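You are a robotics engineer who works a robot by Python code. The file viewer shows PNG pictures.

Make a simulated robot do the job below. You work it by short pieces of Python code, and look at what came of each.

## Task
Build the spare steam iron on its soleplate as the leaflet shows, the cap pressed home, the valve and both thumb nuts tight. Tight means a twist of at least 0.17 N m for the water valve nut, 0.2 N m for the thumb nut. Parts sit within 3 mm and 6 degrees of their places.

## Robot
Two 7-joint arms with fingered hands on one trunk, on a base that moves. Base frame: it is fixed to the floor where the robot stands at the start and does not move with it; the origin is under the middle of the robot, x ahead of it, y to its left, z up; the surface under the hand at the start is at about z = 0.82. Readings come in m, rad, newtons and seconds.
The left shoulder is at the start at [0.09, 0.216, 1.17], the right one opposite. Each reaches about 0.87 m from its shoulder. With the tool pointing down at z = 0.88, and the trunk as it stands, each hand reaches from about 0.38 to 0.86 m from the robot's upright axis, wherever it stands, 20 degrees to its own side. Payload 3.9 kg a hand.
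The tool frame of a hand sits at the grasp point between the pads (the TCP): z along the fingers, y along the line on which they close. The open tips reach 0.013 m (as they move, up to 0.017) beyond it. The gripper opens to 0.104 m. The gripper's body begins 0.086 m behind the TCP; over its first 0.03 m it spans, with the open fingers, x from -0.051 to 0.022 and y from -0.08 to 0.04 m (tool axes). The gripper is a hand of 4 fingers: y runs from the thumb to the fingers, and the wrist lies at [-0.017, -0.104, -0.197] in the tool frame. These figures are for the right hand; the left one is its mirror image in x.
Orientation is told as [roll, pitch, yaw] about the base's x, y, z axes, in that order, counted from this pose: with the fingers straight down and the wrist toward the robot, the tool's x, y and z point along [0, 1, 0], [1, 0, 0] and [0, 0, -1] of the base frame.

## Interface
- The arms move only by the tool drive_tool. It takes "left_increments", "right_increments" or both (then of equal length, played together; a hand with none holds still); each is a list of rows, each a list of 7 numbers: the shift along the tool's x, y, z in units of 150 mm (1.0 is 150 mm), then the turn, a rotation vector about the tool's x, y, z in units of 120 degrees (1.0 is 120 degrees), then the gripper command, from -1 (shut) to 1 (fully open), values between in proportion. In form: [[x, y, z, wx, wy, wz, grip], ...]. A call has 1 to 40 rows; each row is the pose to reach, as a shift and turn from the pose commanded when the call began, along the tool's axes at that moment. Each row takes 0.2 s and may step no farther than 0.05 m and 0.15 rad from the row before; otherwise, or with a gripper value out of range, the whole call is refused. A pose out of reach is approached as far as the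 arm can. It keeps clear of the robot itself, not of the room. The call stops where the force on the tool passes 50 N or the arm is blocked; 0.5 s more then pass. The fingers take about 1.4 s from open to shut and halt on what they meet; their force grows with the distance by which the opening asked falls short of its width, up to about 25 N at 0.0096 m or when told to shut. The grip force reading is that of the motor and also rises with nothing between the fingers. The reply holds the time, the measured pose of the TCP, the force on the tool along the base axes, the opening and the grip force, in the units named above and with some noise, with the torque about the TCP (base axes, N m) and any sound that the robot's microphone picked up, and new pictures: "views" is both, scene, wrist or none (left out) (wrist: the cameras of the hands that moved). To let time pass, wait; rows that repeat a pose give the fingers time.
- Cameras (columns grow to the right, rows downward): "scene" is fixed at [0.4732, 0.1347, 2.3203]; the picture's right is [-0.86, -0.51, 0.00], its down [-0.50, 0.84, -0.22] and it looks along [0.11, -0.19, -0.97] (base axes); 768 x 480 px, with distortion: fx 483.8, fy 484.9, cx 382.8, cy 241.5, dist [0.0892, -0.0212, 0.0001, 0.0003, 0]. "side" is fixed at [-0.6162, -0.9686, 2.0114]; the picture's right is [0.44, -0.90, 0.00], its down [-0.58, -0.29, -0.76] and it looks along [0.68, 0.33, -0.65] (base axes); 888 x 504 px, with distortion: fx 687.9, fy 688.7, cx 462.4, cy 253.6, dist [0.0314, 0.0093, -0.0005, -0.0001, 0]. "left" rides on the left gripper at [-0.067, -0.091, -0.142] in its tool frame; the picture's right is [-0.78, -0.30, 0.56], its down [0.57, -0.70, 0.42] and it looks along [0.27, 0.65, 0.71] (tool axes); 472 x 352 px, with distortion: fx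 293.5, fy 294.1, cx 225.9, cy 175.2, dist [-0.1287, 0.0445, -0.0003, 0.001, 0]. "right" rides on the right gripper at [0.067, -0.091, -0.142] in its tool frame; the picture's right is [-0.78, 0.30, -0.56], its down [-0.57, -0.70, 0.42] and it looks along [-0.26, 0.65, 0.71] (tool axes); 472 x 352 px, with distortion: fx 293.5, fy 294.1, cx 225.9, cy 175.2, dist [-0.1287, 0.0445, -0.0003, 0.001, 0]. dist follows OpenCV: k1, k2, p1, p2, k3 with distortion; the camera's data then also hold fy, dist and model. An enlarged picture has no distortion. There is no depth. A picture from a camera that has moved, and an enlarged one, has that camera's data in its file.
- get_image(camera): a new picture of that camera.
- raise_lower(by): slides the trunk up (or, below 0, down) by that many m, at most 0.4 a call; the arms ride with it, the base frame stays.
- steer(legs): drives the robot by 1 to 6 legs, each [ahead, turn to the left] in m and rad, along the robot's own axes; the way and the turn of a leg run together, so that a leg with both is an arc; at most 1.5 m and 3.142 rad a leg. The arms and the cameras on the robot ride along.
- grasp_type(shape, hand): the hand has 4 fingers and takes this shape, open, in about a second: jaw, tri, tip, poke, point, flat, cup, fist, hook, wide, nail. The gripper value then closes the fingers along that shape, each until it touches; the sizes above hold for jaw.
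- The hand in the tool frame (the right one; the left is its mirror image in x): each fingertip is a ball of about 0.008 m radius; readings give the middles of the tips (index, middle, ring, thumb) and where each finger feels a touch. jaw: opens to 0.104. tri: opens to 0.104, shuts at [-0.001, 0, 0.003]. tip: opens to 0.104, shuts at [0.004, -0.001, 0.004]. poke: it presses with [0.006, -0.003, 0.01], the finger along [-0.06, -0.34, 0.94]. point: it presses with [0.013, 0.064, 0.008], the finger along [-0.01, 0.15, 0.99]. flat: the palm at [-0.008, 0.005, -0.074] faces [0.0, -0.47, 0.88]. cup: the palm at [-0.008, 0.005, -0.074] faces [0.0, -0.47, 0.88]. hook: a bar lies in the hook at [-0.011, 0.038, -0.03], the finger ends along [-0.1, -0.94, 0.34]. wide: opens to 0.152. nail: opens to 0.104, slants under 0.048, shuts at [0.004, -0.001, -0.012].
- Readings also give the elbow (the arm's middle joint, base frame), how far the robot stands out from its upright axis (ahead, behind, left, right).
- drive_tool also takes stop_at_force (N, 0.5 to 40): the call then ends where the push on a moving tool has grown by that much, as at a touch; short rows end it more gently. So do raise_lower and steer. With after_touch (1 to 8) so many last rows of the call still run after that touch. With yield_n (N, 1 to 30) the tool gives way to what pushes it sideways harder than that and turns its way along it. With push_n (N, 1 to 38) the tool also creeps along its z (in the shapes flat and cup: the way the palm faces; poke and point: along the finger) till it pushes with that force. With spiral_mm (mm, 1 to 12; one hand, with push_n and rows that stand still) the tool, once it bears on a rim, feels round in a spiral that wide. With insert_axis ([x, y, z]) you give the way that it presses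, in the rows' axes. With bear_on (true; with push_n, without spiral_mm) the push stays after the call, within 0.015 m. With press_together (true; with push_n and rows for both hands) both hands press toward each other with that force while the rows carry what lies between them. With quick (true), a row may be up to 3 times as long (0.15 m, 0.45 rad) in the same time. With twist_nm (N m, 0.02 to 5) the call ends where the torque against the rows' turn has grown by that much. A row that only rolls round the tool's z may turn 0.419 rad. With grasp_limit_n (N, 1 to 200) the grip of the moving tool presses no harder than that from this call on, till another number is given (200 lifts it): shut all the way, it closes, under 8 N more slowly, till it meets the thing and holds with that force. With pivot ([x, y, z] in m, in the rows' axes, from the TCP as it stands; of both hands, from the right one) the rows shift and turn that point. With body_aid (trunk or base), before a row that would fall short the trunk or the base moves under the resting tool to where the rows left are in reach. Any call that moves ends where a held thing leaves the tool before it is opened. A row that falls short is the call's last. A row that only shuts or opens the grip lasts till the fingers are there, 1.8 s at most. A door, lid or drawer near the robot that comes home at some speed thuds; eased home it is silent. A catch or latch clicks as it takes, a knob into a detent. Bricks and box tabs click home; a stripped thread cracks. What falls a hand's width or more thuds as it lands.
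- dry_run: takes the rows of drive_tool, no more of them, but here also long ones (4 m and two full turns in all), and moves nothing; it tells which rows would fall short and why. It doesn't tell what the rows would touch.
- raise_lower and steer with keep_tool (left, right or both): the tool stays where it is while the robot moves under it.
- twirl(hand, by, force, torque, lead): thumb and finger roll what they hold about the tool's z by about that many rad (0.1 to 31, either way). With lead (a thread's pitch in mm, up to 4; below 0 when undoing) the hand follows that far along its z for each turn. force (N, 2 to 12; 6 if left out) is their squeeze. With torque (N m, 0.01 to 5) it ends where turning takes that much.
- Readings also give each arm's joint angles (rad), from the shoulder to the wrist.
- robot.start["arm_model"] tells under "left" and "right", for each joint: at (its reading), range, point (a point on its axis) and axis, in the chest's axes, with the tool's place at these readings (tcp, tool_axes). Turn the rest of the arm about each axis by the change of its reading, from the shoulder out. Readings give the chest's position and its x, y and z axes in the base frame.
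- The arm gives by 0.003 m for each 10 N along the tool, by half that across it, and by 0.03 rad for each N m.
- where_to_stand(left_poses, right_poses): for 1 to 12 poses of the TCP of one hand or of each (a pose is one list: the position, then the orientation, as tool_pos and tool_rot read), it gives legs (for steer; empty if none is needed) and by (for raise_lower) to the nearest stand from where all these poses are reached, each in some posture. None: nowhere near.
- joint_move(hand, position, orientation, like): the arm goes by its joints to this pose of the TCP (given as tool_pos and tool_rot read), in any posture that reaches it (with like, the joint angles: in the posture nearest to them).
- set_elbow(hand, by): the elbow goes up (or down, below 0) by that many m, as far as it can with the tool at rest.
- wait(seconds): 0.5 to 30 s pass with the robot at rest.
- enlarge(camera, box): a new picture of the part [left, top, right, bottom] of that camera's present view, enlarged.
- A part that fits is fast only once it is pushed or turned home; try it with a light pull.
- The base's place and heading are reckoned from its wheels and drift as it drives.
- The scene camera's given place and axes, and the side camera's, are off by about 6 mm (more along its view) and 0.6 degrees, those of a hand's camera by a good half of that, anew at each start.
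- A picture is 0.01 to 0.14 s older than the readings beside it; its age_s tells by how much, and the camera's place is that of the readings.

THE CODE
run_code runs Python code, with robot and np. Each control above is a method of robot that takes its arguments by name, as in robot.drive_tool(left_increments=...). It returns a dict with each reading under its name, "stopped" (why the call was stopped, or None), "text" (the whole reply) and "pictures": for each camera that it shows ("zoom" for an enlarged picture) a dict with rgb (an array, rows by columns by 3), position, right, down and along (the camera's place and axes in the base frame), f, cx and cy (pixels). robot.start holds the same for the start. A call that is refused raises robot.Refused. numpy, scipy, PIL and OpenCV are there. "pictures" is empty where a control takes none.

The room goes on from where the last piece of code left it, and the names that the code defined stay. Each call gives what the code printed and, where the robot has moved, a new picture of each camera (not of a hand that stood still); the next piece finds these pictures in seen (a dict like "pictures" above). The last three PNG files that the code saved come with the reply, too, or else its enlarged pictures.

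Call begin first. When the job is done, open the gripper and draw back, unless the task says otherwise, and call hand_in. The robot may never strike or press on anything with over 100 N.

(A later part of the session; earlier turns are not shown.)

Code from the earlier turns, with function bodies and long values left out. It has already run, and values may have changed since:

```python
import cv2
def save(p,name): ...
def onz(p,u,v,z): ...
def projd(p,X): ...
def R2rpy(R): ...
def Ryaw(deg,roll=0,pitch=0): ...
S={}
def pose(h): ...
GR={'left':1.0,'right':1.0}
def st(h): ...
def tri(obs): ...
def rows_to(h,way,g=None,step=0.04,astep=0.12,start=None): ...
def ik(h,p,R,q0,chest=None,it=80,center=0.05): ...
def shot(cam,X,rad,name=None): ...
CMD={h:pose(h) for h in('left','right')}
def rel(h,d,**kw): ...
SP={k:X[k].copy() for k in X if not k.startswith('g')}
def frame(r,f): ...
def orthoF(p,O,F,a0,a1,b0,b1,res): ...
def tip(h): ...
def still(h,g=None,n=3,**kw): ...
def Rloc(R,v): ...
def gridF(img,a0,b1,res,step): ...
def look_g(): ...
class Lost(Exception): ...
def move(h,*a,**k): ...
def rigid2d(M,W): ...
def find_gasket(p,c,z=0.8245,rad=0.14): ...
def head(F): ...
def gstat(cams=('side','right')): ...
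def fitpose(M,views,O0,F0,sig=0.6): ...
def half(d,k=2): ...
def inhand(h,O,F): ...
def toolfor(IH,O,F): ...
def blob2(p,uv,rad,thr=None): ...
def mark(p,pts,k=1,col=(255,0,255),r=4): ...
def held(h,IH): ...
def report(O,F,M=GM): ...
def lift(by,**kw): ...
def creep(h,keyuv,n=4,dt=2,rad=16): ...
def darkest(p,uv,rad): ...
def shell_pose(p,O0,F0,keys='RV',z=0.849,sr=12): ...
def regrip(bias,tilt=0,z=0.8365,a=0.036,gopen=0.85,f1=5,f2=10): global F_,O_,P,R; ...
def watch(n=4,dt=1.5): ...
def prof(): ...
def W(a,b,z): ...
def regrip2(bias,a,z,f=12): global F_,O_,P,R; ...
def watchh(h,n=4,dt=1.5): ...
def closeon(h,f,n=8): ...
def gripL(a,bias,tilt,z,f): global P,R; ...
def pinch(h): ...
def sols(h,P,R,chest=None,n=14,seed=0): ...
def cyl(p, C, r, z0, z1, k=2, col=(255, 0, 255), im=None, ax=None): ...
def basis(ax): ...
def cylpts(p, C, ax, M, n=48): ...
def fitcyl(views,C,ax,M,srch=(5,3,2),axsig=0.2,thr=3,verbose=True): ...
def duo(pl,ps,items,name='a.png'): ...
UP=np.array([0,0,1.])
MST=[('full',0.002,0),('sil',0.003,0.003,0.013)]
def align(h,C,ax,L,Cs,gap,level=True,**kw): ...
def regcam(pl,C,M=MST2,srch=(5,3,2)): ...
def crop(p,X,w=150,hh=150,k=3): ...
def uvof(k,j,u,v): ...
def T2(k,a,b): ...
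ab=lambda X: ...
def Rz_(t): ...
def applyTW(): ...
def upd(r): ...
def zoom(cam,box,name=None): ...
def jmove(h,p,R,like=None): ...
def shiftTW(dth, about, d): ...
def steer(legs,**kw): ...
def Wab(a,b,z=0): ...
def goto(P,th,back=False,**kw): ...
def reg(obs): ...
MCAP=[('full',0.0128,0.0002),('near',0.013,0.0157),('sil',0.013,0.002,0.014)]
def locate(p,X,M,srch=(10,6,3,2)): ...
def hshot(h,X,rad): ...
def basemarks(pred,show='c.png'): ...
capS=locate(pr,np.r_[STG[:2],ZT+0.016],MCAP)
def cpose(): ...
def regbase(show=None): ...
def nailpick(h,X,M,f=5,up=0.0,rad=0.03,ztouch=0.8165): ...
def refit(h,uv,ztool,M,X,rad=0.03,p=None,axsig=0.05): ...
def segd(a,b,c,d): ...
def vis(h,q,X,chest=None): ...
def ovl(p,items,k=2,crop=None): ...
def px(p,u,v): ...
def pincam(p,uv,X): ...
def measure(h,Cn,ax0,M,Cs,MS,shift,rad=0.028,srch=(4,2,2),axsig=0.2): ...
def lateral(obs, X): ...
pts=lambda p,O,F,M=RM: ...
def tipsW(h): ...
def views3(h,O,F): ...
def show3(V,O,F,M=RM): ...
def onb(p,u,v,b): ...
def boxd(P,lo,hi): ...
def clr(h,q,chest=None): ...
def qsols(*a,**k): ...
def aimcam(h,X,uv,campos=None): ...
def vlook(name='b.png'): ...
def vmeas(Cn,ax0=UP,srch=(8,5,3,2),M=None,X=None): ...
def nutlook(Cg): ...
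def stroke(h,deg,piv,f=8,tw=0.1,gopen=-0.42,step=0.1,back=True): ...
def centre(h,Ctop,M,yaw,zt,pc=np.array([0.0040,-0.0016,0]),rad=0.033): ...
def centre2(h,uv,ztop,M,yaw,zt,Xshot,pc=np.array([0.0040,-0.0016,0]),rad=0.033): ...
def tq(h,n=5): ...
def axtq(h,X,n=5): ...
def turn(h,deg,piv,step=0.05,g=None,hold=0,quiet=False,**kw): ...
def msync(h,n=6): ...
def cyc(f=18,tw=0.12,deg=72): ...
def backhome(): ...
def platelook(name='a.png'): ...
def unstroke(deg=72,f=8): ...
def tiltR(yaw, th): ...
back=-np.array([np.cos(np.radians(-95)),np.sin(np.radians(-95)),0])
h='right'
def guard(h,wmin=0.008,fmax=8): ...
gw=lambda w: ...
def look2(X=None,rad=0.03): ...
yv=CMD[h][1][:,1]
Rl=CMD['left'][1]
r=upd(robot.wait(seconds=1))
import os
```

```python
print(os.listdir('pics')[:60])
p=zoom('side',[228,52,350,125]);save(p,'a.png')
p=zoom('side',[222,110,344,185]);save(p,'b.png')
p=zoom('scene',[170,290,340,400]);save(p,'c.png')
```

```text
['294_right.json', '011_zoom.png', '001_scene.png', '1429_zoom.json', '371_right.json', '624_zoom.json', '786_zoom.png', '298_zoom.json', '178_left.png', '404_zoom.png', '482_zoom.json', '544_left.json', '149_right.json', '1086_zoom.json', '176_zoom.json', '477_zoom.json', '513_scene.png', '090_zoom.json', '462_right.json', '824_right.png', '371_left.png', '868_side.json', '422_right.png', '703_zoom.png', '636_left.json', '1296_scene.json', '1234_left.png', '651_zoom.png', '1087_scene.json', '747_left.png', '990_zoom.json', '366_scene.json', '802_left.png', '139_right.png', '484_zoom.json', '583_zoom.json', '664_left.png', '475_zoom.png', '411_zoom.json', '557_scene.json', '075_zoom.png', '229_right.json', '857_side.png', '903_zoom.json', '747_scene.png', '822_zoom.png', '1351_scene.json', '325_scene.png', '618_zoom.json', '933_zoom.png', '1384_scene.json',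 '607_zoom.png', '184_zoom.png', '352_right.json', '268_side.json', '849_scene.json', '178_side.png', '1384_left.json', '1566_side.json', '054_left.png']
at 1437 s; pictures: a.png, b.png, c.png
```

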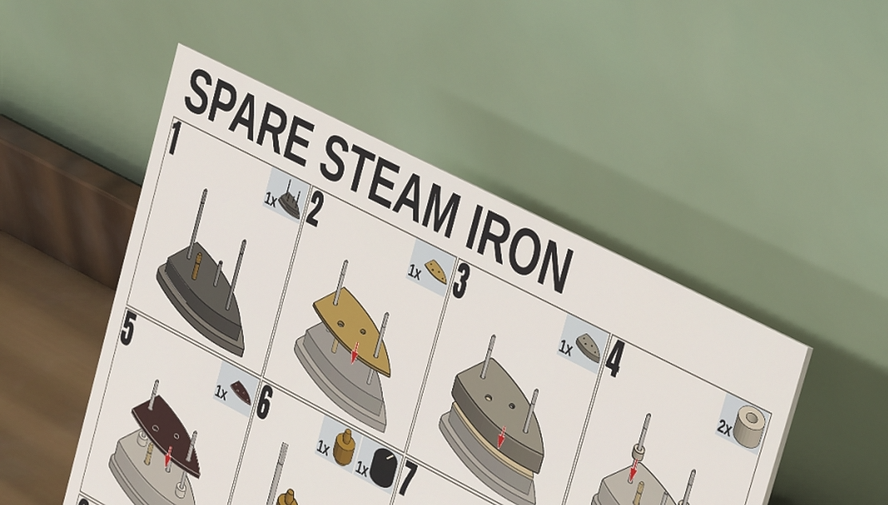

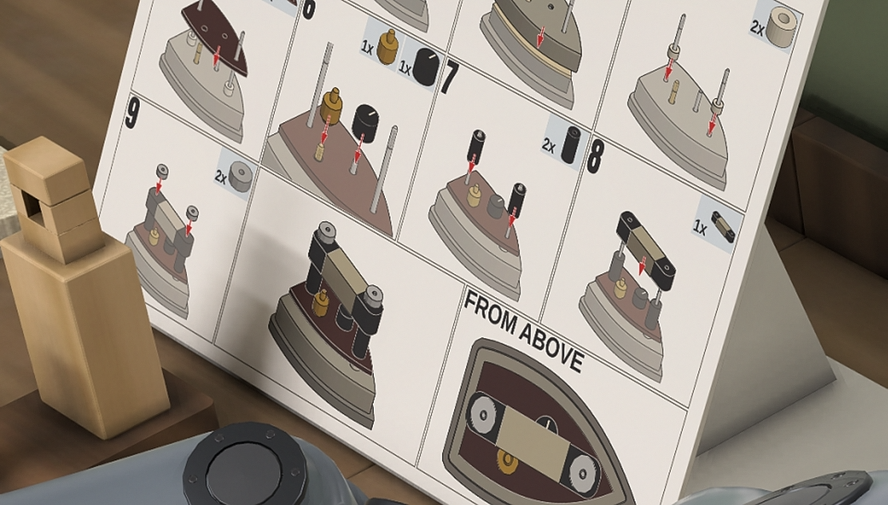

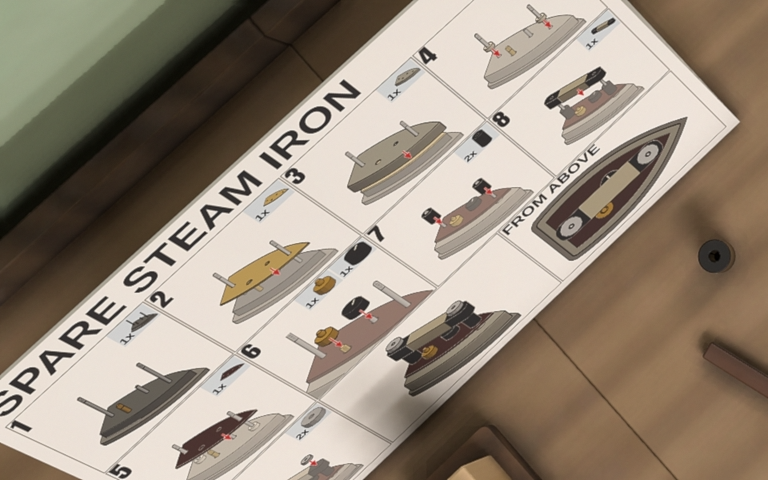

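```python
msync(h,2)
rel(h,[0,0,0.03],step=0.005,stop_at_force=4);rel(h,[-0.005,-0.01,0.09],step=0.02,stop_at_force=5)
rel('left',[0,0,0.008],step=0.004);rel('left',back*0.07+[0,0,0.02],step=0.01,stop_at_force=4)
st('left');st(h)
for P,yw in [((0.22,-0.50,1.05),-30),((0.15,-0.55,1.05),-45),((0.12,-0.55,1.0),-60)]:
    rows=rows_to(h,[(np.array(P),Ryaw(yw))],None,0.04,0.12,start=CMD[h]);print(robot.dry_run(right_increments=rows)['text'][:100])
```

```text
msync [ 0.3267 -0.1283  0.898 ] [  0.29   0.   -29.7 ]
left pos [ 0.3907 -0.0491  0.9236] rpy [  0.17 -35.87 -95.36] F [-0.5, 0.4, 0.6] T [0.01, -0.05, 0.02] w 0.0 gf 0.1 stop None
right pos [ 0.3219 -0.1358  1.0186] rpy [  0.29   0.   -29.7 ] F [-0.5, 1.0, -0.1] T [-0.01, 0.0, 0.02] w 0.0306 gf 0.0 stop None
every row is in reach
right fingertips at the last pose, as now bent (base frame): [[0.24, -0.509, 1
every row is in reach
right fingertips at the last pose, as now bent (base frame): [[0.168, -0.564, 
every row is in reach
right fingertips at the last pose, as now bent (base frame): [[0.134, -0.569,
at 1448 s; pictures: scene, right, left, side
```

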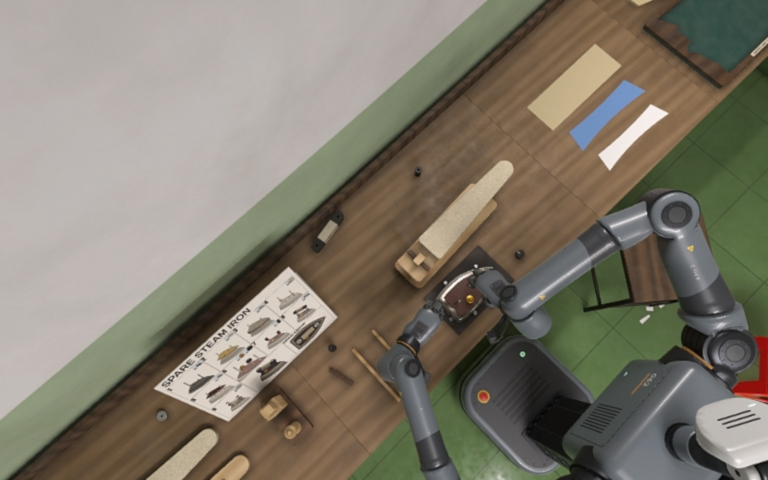

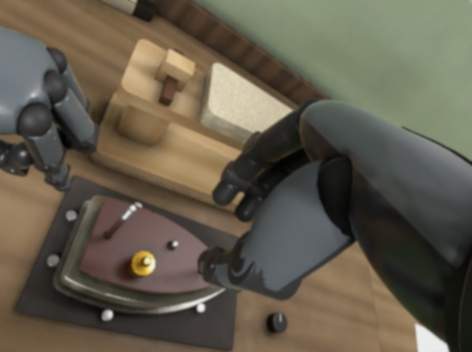

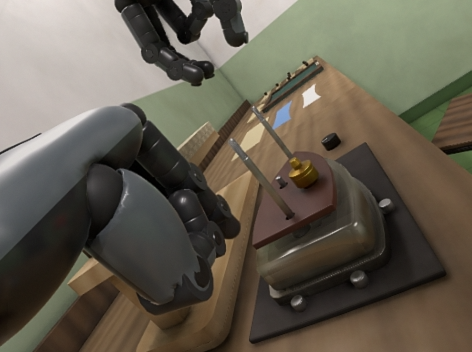

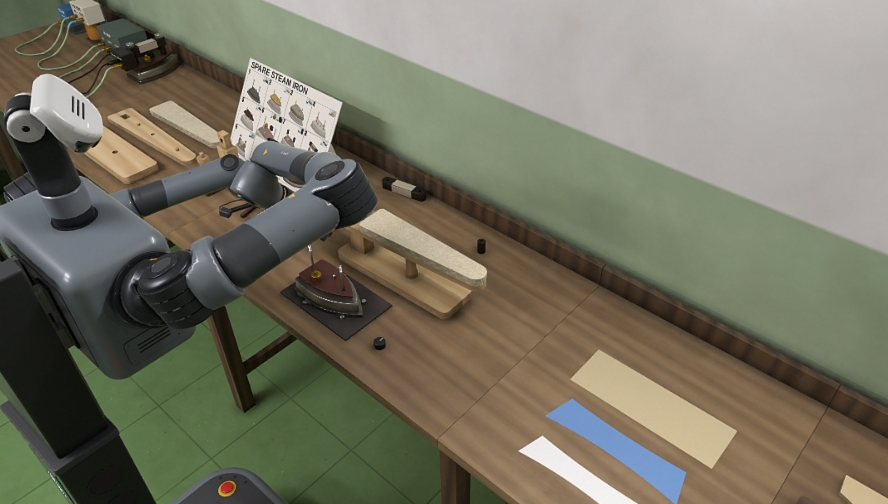

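```python
move(h,np.array([0.20,-0.52,1.05]),Ryaw(-30),via=[(np.array([0.30,-0.18,1.06]),Ryaw(-30))],check=True);st(h)
print(vis(h,S['right_joint angles'],SP['P']),vis(h,S['right_joint angles'],capS))
Xc=np.array([0.338,-0.148,0.92])
sc=shot('scene',Xc,0.06);sd=shot('side',Xc,0.06)
items=[(SP['R'],UP,MST),(SP['F'],UP,MST),(SP['P'],UP,[('full',0.002,0)]),(np.array([0.3265,-0.1221,0.9085]),UP,[('full',0.003,0)])]
save(ovl(sc,items,2),'a.png');save(ovl(sd,items,2),'b.png')
regbase()
```

```text
off by [-0.8   4.08  1.8 ]
right pos [ 0.1992 -0.5159  1.0518] rpy [ -0.17   0.   -30.22] F [0.5, 0.0, 0.7] T [0.0, 0.01, -0.01] w 0.0306 gf 0.1 stop None
[np.float64(0.155), np.float64(0.036), np.float64(0.086), np.float64(0.119)] [np.float64(0.158), np.float64(0.084), np.float64(0.12), np.float64(0.119)]
dth deg 0.25 d mm [0.2 1.1 0. ] res [0.03 0.03]
at 1451 s; pictures: scene, right, side, a.png, b.png
```

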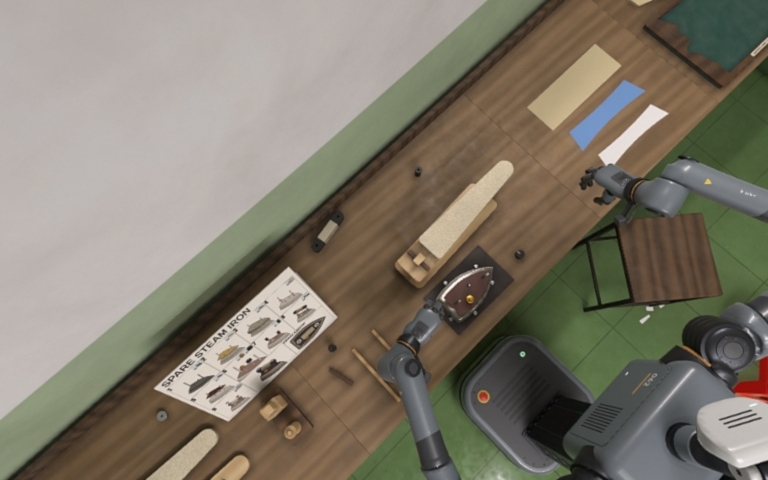

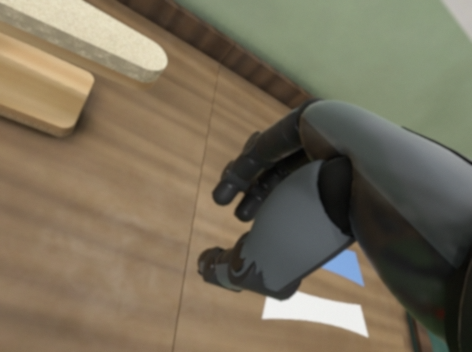

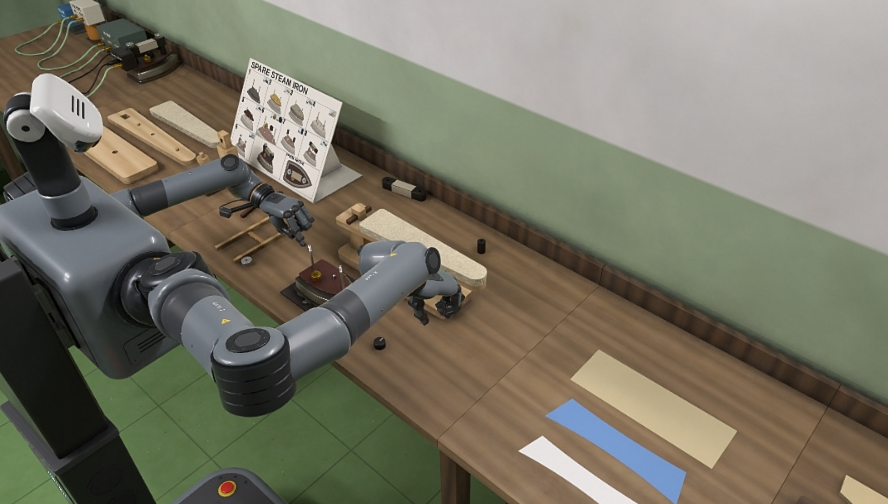

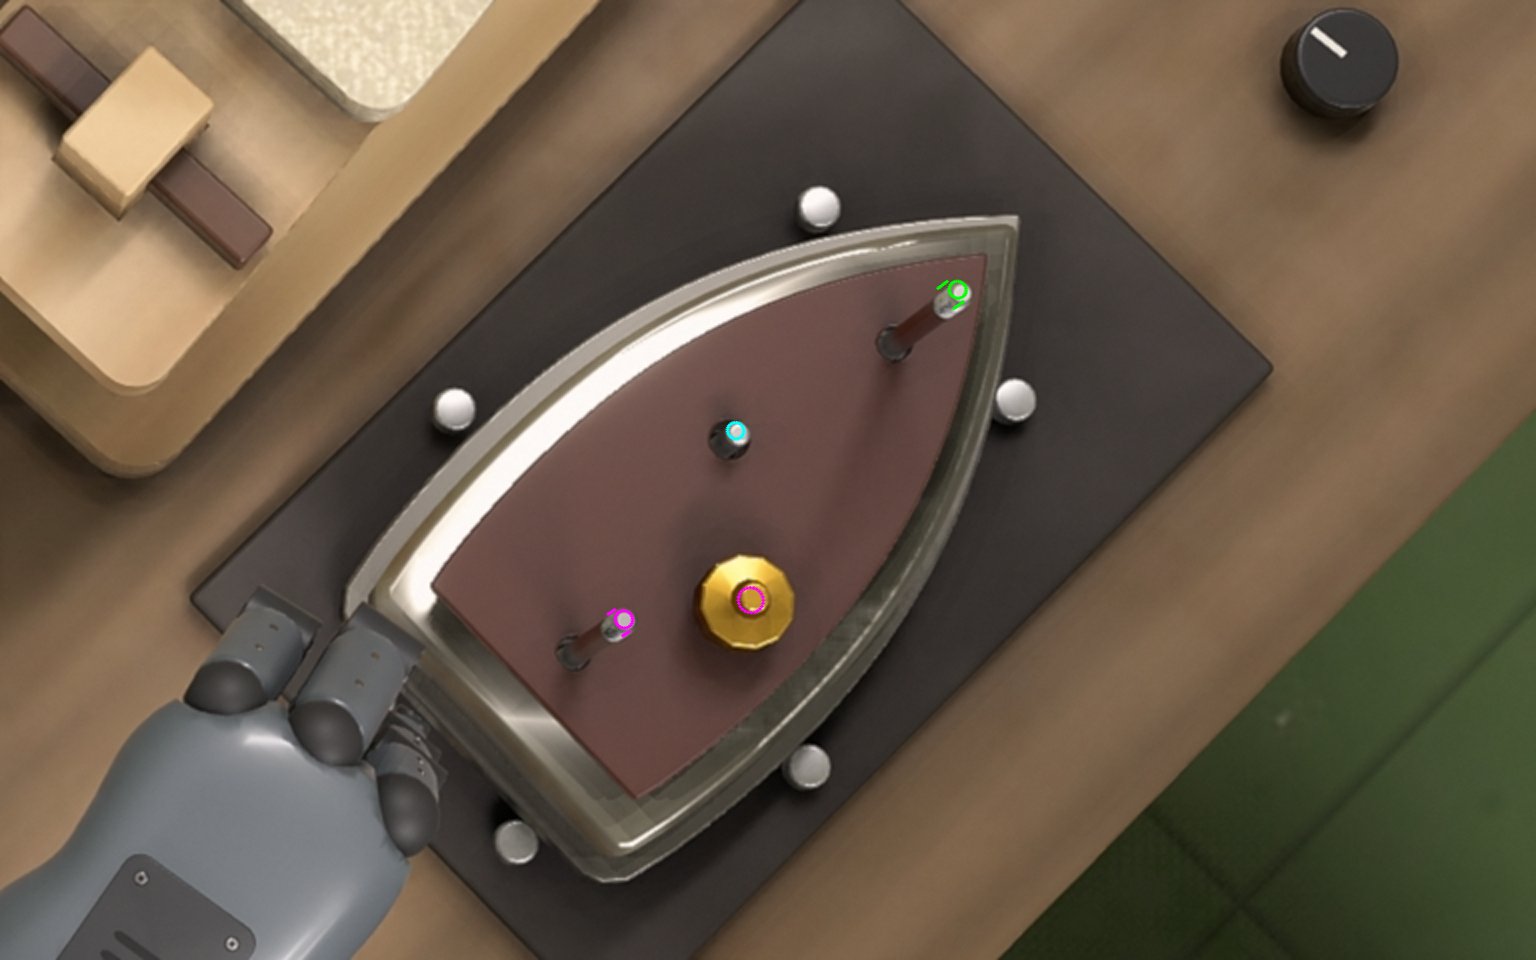

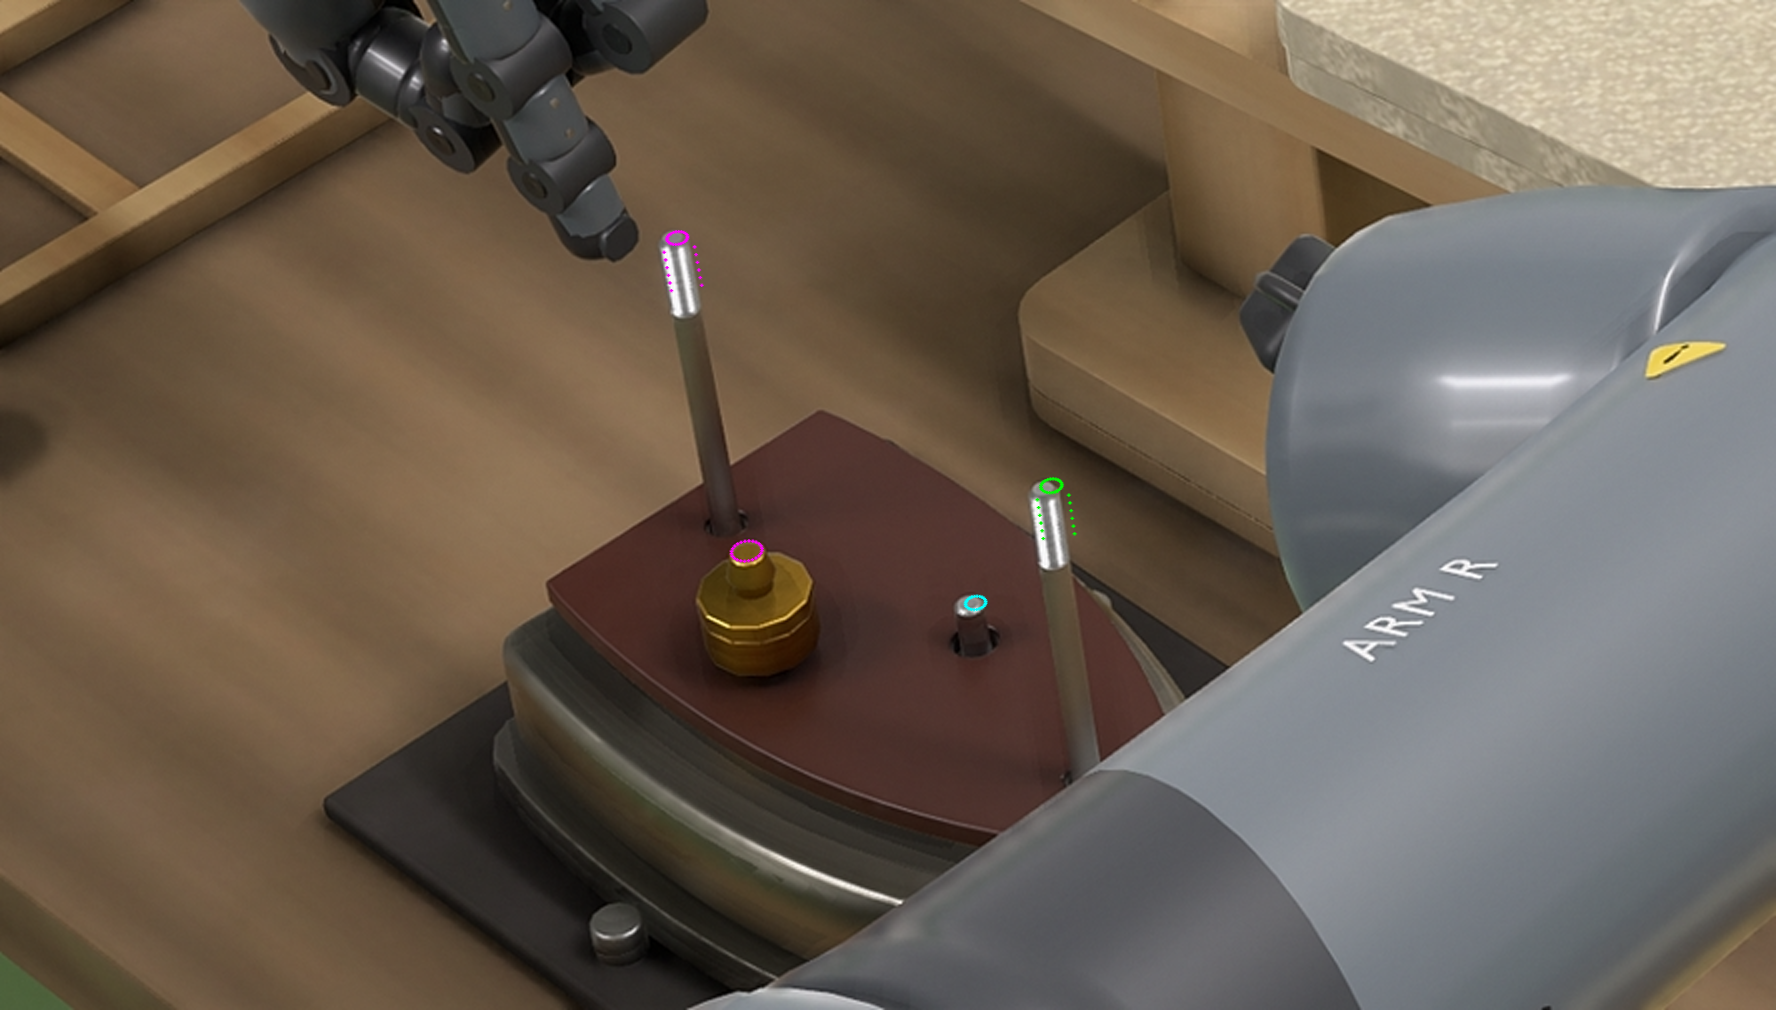

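```python
a_=half({'R':(624,620),'F':(959,292),'P':(736.5,432)});b_=half({'R':(675,238),'F':(1046,487),'P':(971,604)})
SPold={k:v.copy() for k,v in SP.items()};SN={}
for k in a_:
    X,e=tri([(sc,a_[k]),(sd,b_[k])]);print(k,X,((X-SP[k])*1000).round(1),(e*1000).round(2));SN[k]=X
d=SN['F']-SN['R'];print('heading',np.degrees(np.arctan2(d[1],d[0])),np.linalg.norm(d))
p=shot('scene',capS,0.03);save(cv2.resize(p['rgb'][140:340,284:484],None,fx=4,fy=4,interpolation=cv2.INTER_CUBIC),'a.png')
def markdir(p,X,rad=0.0125,thr=None):
    im=p['rgb'].astype(float).min(2);yy,xx=np.mgrid[:im.shape[0],:im.shape[1]];uv=projd(p,X);s=p['f']/np.linalg.norm(X-p['position'])
    m=np.hypot(xx-uv[0],yy-uv[1])<rad*s;thr=thr or (im[m].max()+np.median(im[m]))/2;w=np.clip(im-thr,0,30)*m
    ii=np.nonzero(w);W=np.array([onz(p,u,v,X[2]) for v,u in zip(*ii)])[:,:2];ww=w[ii];c=(W*ww[:,None]).sum(0)/ww.sum()
    cov=((W-c).T*ww)@(W-c);e=np.linalg.eigh(cov)[1][:,1];e*=np.sign(e@(c-X[:2]))
    print('mark axis %.1f'%np.degrees(np.arctan2(e[1],e[0])),'radial %.1f'%np.degrees(np.arctan2(*(c-X[:2])[::-1])),'r',np.linalg.norm(c-X[:2]).round(4),len(ww));return np.degrees(np.arctan2(e[1],e[0]))
Xc_=locate(p,capS,MCAP,(4,2,2));print(Xc_);markdir(p,Xc_)
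```

```text
R [ 0.3544 -0.0939  0.9582] [-0.3  0.2  0. ] [0.04 0.04]
F [ 0.3238 -0.2014  0.9585] [-0.8  0.5  0. ] [0.12 0.12]
P [ 0.3472 -0.1593  0.8919] [-0.6  0.4 -0. ] [0.18 0.18]
heading -105.92016307657984 0.11176358598325715
[ 0.2532 -0.3369  0.8367]
mark axis -9.1 radial -10.3 r 0.0064 77
at 1451 s; pictures: a.png
```

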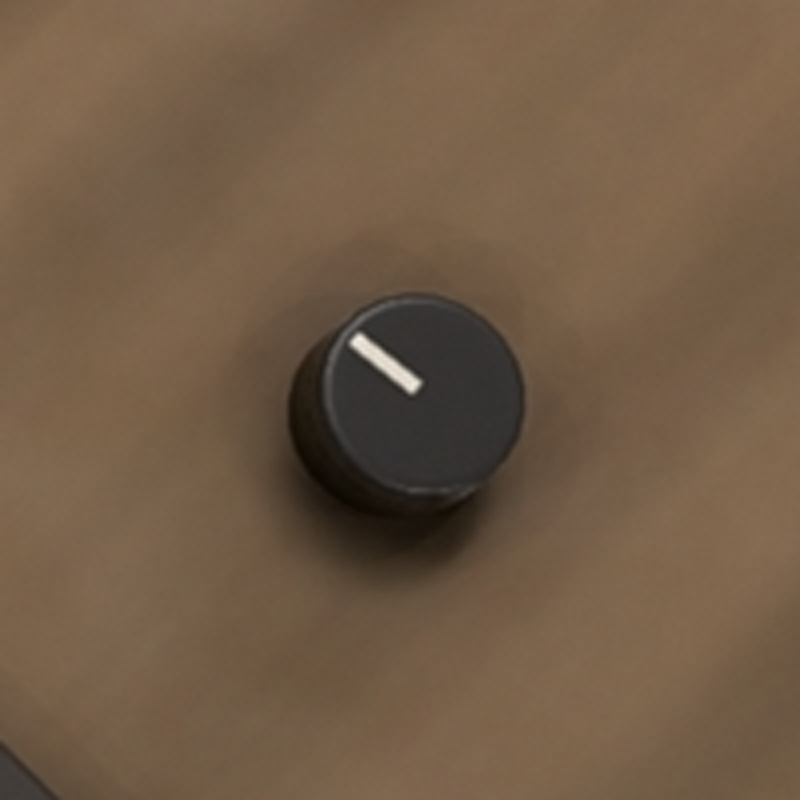

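```python
for k in SN: SP[k]=SN[k]
SP['V']=np.array([0.3265,-0.1228,0.8933]);capS=Xc_
h='left';msync(h,2)
rel(h,[0,0.02,0.12],step=0.03)
r=upd(robot.grasp_type(shape='tri',hand=h));GR[h]=1
p=CMD[h][0]
way=[(np.array([0.38,-0.05,1.08]),Ryaw(-60)),(np.array([0.30,-0.22,1.07]),Ryaw(-20))]
Pg=np.array([capS[0],capS[1],1.0]);Rg=Ryaw(-2)
rows=rows_to(h,way+[(Pg,Rg),(Pg-[0,0,0.16],Rg)],-0.2,0.04,0.12,start=CMD[h]);print(len(rows),robot.dry_run(left_increments=rows)['text'][:400])
q,e,m=ik(h,Pg-[0,0,0.165],Rg,np.array(S['left_joint angles']),None,it=100);print(q.round(2),e,m,clr(h,q))
```

```text
msync [ 0.3911 -0.0463  0.9237] [  0.17 -35.81 -95.05]
off by [1.08 2.92 2.6 ]
23 every row is in reach
left fingertips at the last pose, as now bent (base frame): [[0.307, -0.361, 0.838], [0.309, -0.338, 0.838], [0.246, -0.316, 0.896], [0.193, -0.344, 0.84]]
[ 0.78 -0.23 -1.31  1.13  0.04 -1.58  1.71] 4.193634160967605e-16 0.1672728402027547 {'board': 0.176, 'studs': 0.138, 'table': 0.121, 'leaflet': 0.476}
at 1454 s; pictures: scene, left, side
```

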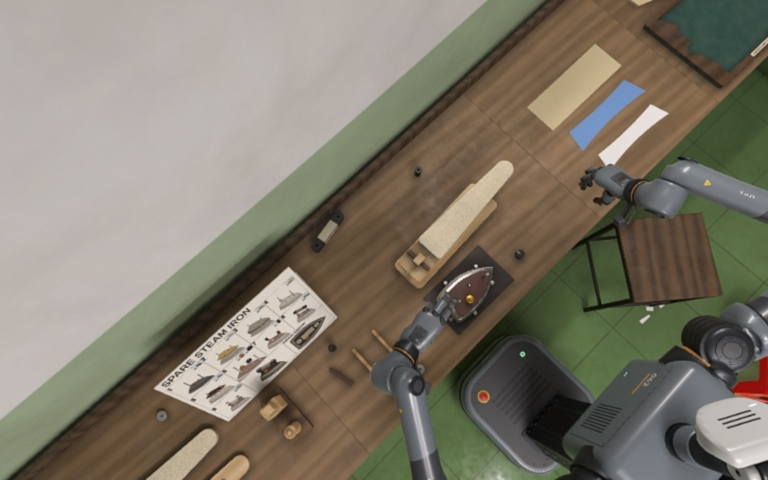

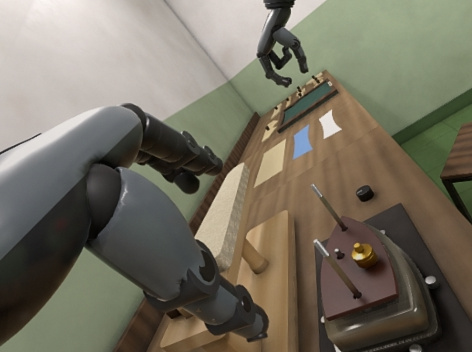

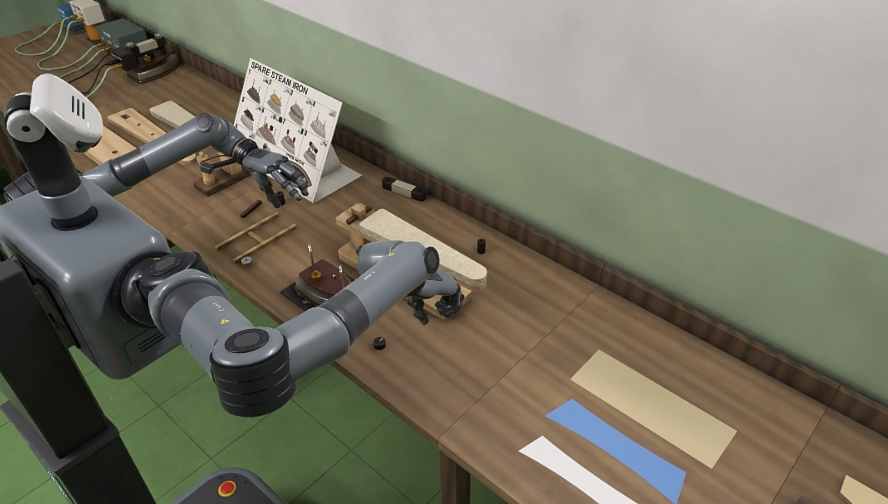

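```python
msync('right',2);move('right',np.array([0.12,-0.66,1.05]),Ryaw(-45),check=True)
msync(h,2)
move(h,Pg,Rg,g=-0.2,via=way,check=True);st(h);print(S['left_joint angles'],clr(h,S['left_joint angles']))
move(h,Pg-[0,0,0.11],Rg,step=0.025,check=True,hold=1);st(h);print(S['left_joint angles'],clr(h,S['left_joint angles']));tip(h)
p=hshot(h,capS,0.035);save(ovl(p,[(capS,UP,MCAP)]),'a.png')
```

```text
msync [ 0.1993 -0.5131  1.052 ] [ -0.29  -0.17 -29.96]
msync [ 0.3932 -0.0244  1.0458] [  0.17 -35.87 -95.11]
left pos [ 0.2534 -0.3376  0.9999] rpy [ 0.17 -0.23 -1.72] F [-0.1, -0.3, -0.1] T [0.03, 0.06, -0.01] w 0.0417 gf 0.1 stop None
[1.398, 0.0, -1.375, 1.536, 0.735, -1.792, 1.967] {'board': 0.24, 'studs': 0.206, 'table': 0.286, 'leaflet': 0.386}
left pos [ 0.2515 -0.3387  0.889 ] rpy [ 0.   -0.17 -1.83] F [-0.1, -0.5, 0.0] T [-0.03, 0.01, 0.03] w 0.0417 gf 0.2 stop None
[1.382, -0.058, -1.646, 1.4, 0.756, -1.55, 2.107] {'board': 0.188, 'studs': 0.157, 'table': 0.176, 'leaflet': 0.396}
 tips [[-0.0092, 0.0289, 0.0039], [0.0112, 0.0283, 0.0042], [0.0305, -0.0069, -0.0539], [0.0, -0.0306, 0.0029]] touch None
at 1465 s; pictures: scene, right, left, side, a.png
```

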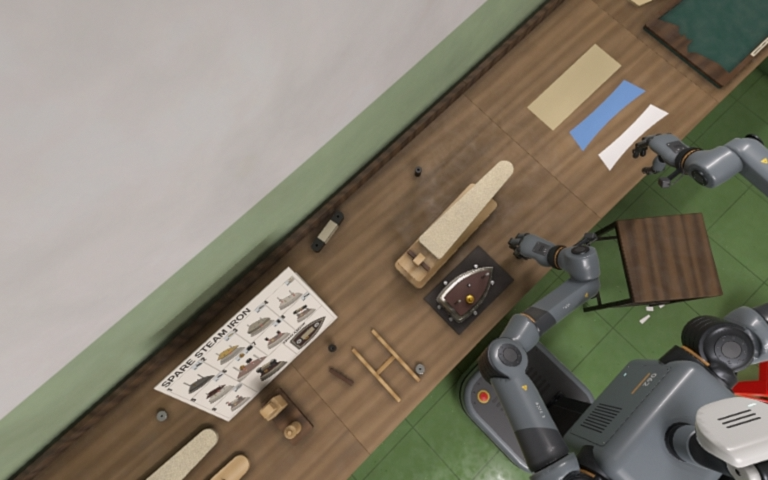

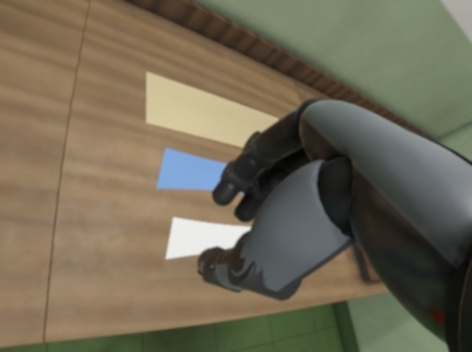

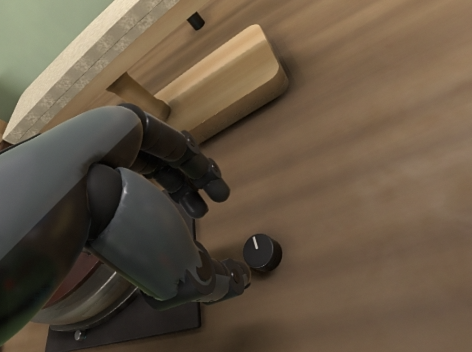

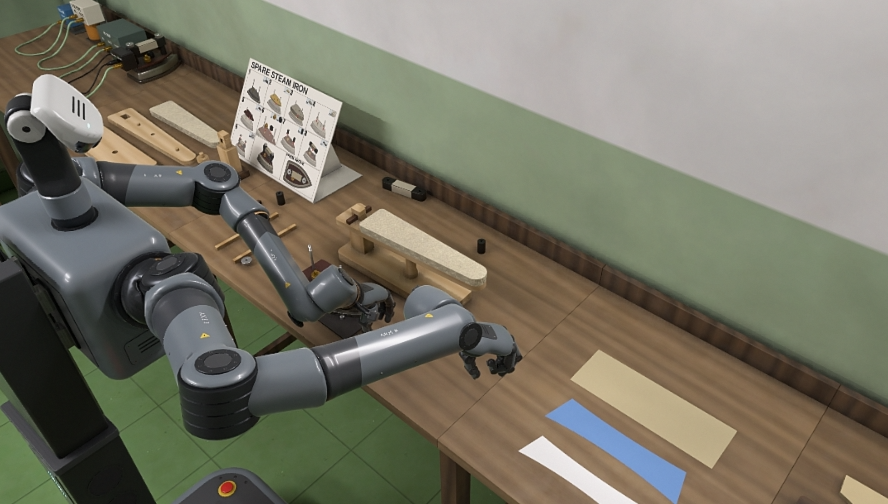

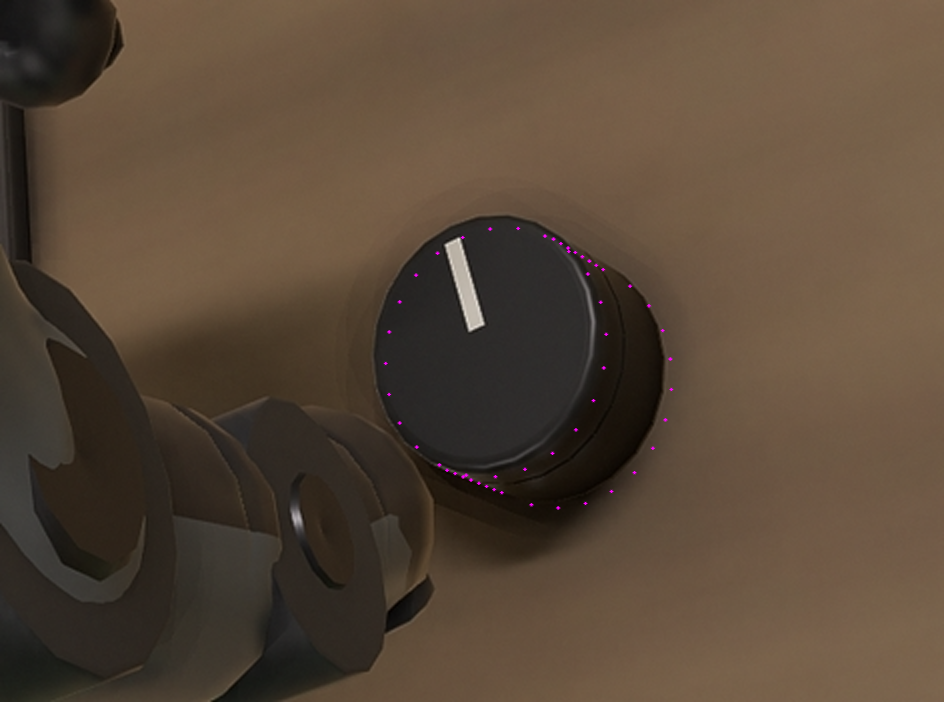

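```python
X=locate(p,onz(p,*px(p,484,342),0.8367),MCAP,(3,2,2));print(X);markdir(p,X)
pcT=np.array([0.001,0.000,0])
P=X*[1,1,0]+[0,0,0.852]-Rg@pcT
move(h,P,Rg,step=0.012,via=[(np.r_[P[:2],CMD[h][0][2]],Rg)],hold=1)
p=hshot(h,X,0.03);X2=locate(p,X,MCAP,(5,3,2));print('in tool',(Rg.T@(X2-CMD[h][0])*1000).round(1))
P=X2*[1,1,0]+[0,0,0.842]-Rg@pcT;move(h,P,Rg,step=0.005)
r=rel(h,[0,0,-0.012],step=0.001,stop_at_force=2);st(h);tip(h)
p=hshot(h,X2,0.03);X3=locate(p,X2,MCAP,(4,3,2));print('in tool',(CMD[h][1].T@(X3-CMD[h][0])*1000).round(1))
save(ovl(p,[(X3,UP,MCAP)]),'a.png')
```

```text
[ 0.2548 -0.3362  0.8367]
mark axis -9.7 radial -9.5 r 0.0063 371
in tool [ 1.1 -1.  15.3]
STOPPED stopped in row 12 (left hand): the force on the tool changed by as much as was asked; the commanded pose now lies on the row's line, as far along as the tool got
left pos [ 0.252  -0.3391  0.8332] rpy [ 0.   -0.06 -1.83] F [0.1, 0.4, 1.3] T [-0.02, 0.01, -0.02] w 0.0416 gf 0.0 stop stopped in row 12 (left hand): the force on the tool changed by as much as was asked; the commanded pose now lies on the row's line, as far along as the tool got
 tips [[-0.0092, 0.0289, 0.0039], [0.0112, 0.0283, 0.0042], [0.0305, -0.0069, -0.0539], [0.0, -0.0306, 0.0029]] touch [None, None, None, [-0.0033, -0.0342, 0.0127]]
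in tool [ 2.1  1.5 -3.5]
at 1471 s; pictures: scene, left, side, a.png
```

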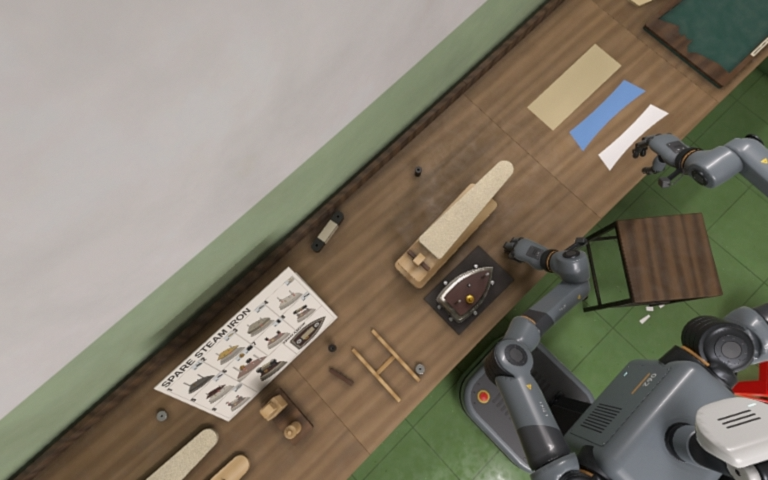

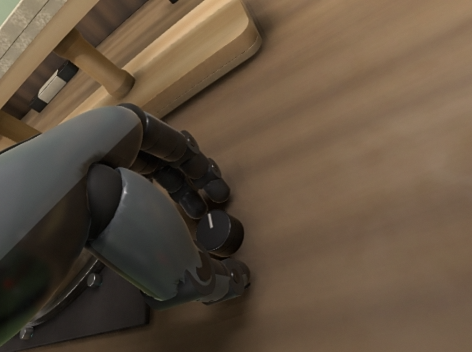

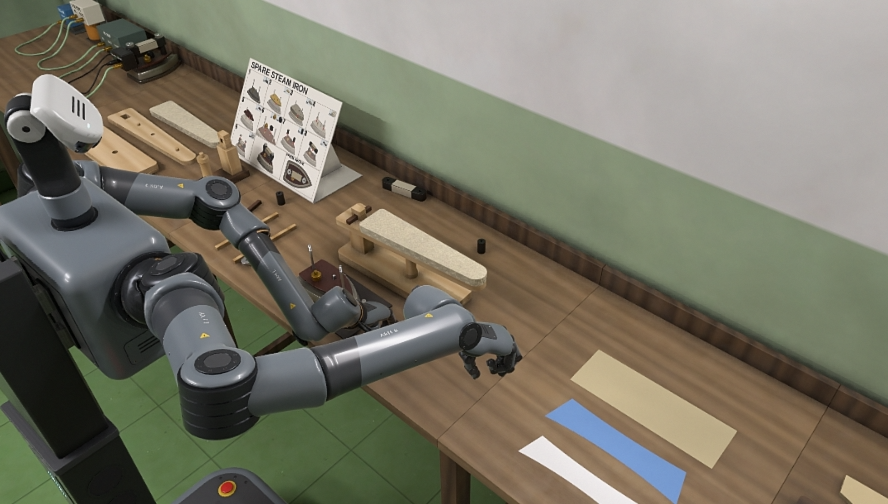

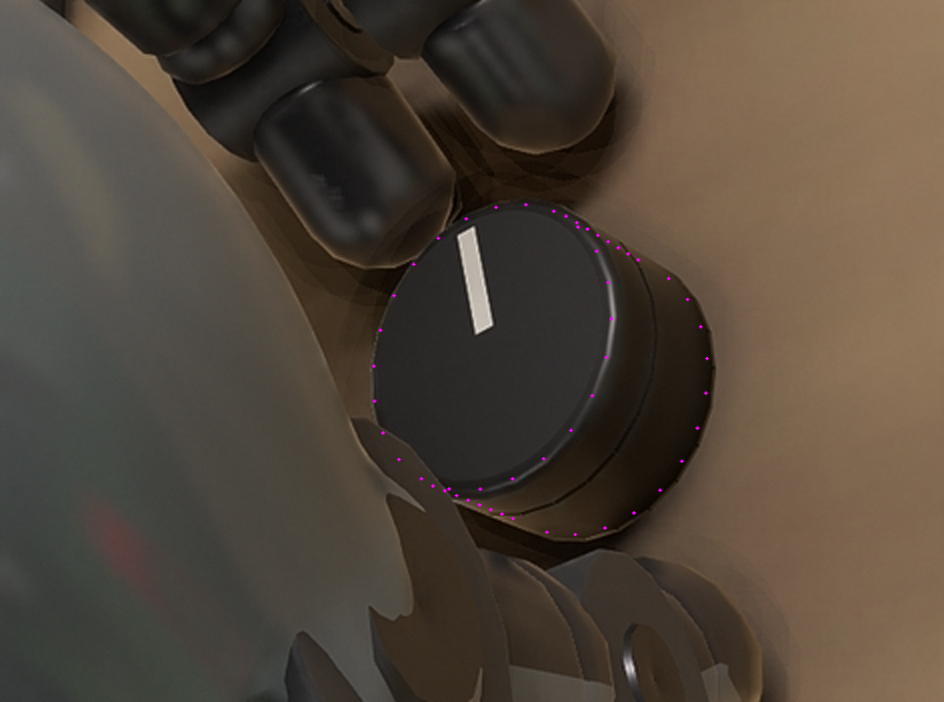

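```python
R=CMD[h][1];rel(h,R@np.array([0.001,0.0013,0])+[0,0,0.0018],step=0.001,hold=1)
closeon(h,7)
z0=pose(h)[0][2];rel(h,[0,0,0.02],step=0.005);upd(robot.wait(seconds=1.0));st(h);tip(h)
Xn=CMD[h][0]+R@np.array([0.001,0,-0.0017]);p=hshot(h,Xn,0.03);C,ax=fitcyl([p],Xn,UP,MCAP,srch=(6,4,3,2),axsig=0.1)
IHc=(R.T@(C-CMD[h][0]),R.T@ax);print(IHc);m=markdir(p,C);print('mark rel tool',m-np.degrees(R2rpy(R)[2]))
save(ovl(p,[(C,ax,MCAP)]),'a.png')
```

```text
left pos [ 0.2531 -0.3367  0.8355] rpy [ 0.   -0.17 -1.83] F [-0.7, -0.7, 0.2] T [0.03, 0.01, 0.02] w 0.0212 gf 5.9 stop None
 tips [[-0.0082, 0.0176, 0.004], [0.0113, 0.0149, 0.0044], [0.0298, -0.0049, -0.0645], [-0.0012, -0.0213, 0.002]] touch [[-0.0043, 0.0127, 0.0039], [0.0077, 0.0099, 0.0041], None, [-0.0003, -0.0136, 0.0021]]
left pos [ 0.2555 -0.3376  0.8548] rpy [ 0.   -0.17 -1.83] F [0.0, -0.1, 0.7] T [-0.02, 0.02, -0.02] w 0.0212 gf 5.7 stop None
 tips [[-0.0082, 0.0176, 0.004], [0.0113, 0.0149, 0.0044], [0.0298, -0.0049, -0.0645], [-0.0012, -0.0213, 0.002]] touch [[-0.005, 0.0119, 0.0042], [0.0075, 0.0102, 0.004], None, [0.0004, -0.0143, 0.003]]
fit C [ 0.2533 -0.3376  0.8574] tilt xy deg [ 4.5 -1.3] med res px 0.45
(array([ 0.0005,  0.    , -0.0024]), array([-0.0208,  0.0798, -0.9966]))
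mark axis 16.4 radial -4.5 r 0.0054 473
mark rel tool 18.229405851125623
at 1477 s; pictures: scene, left, side, a.png
```

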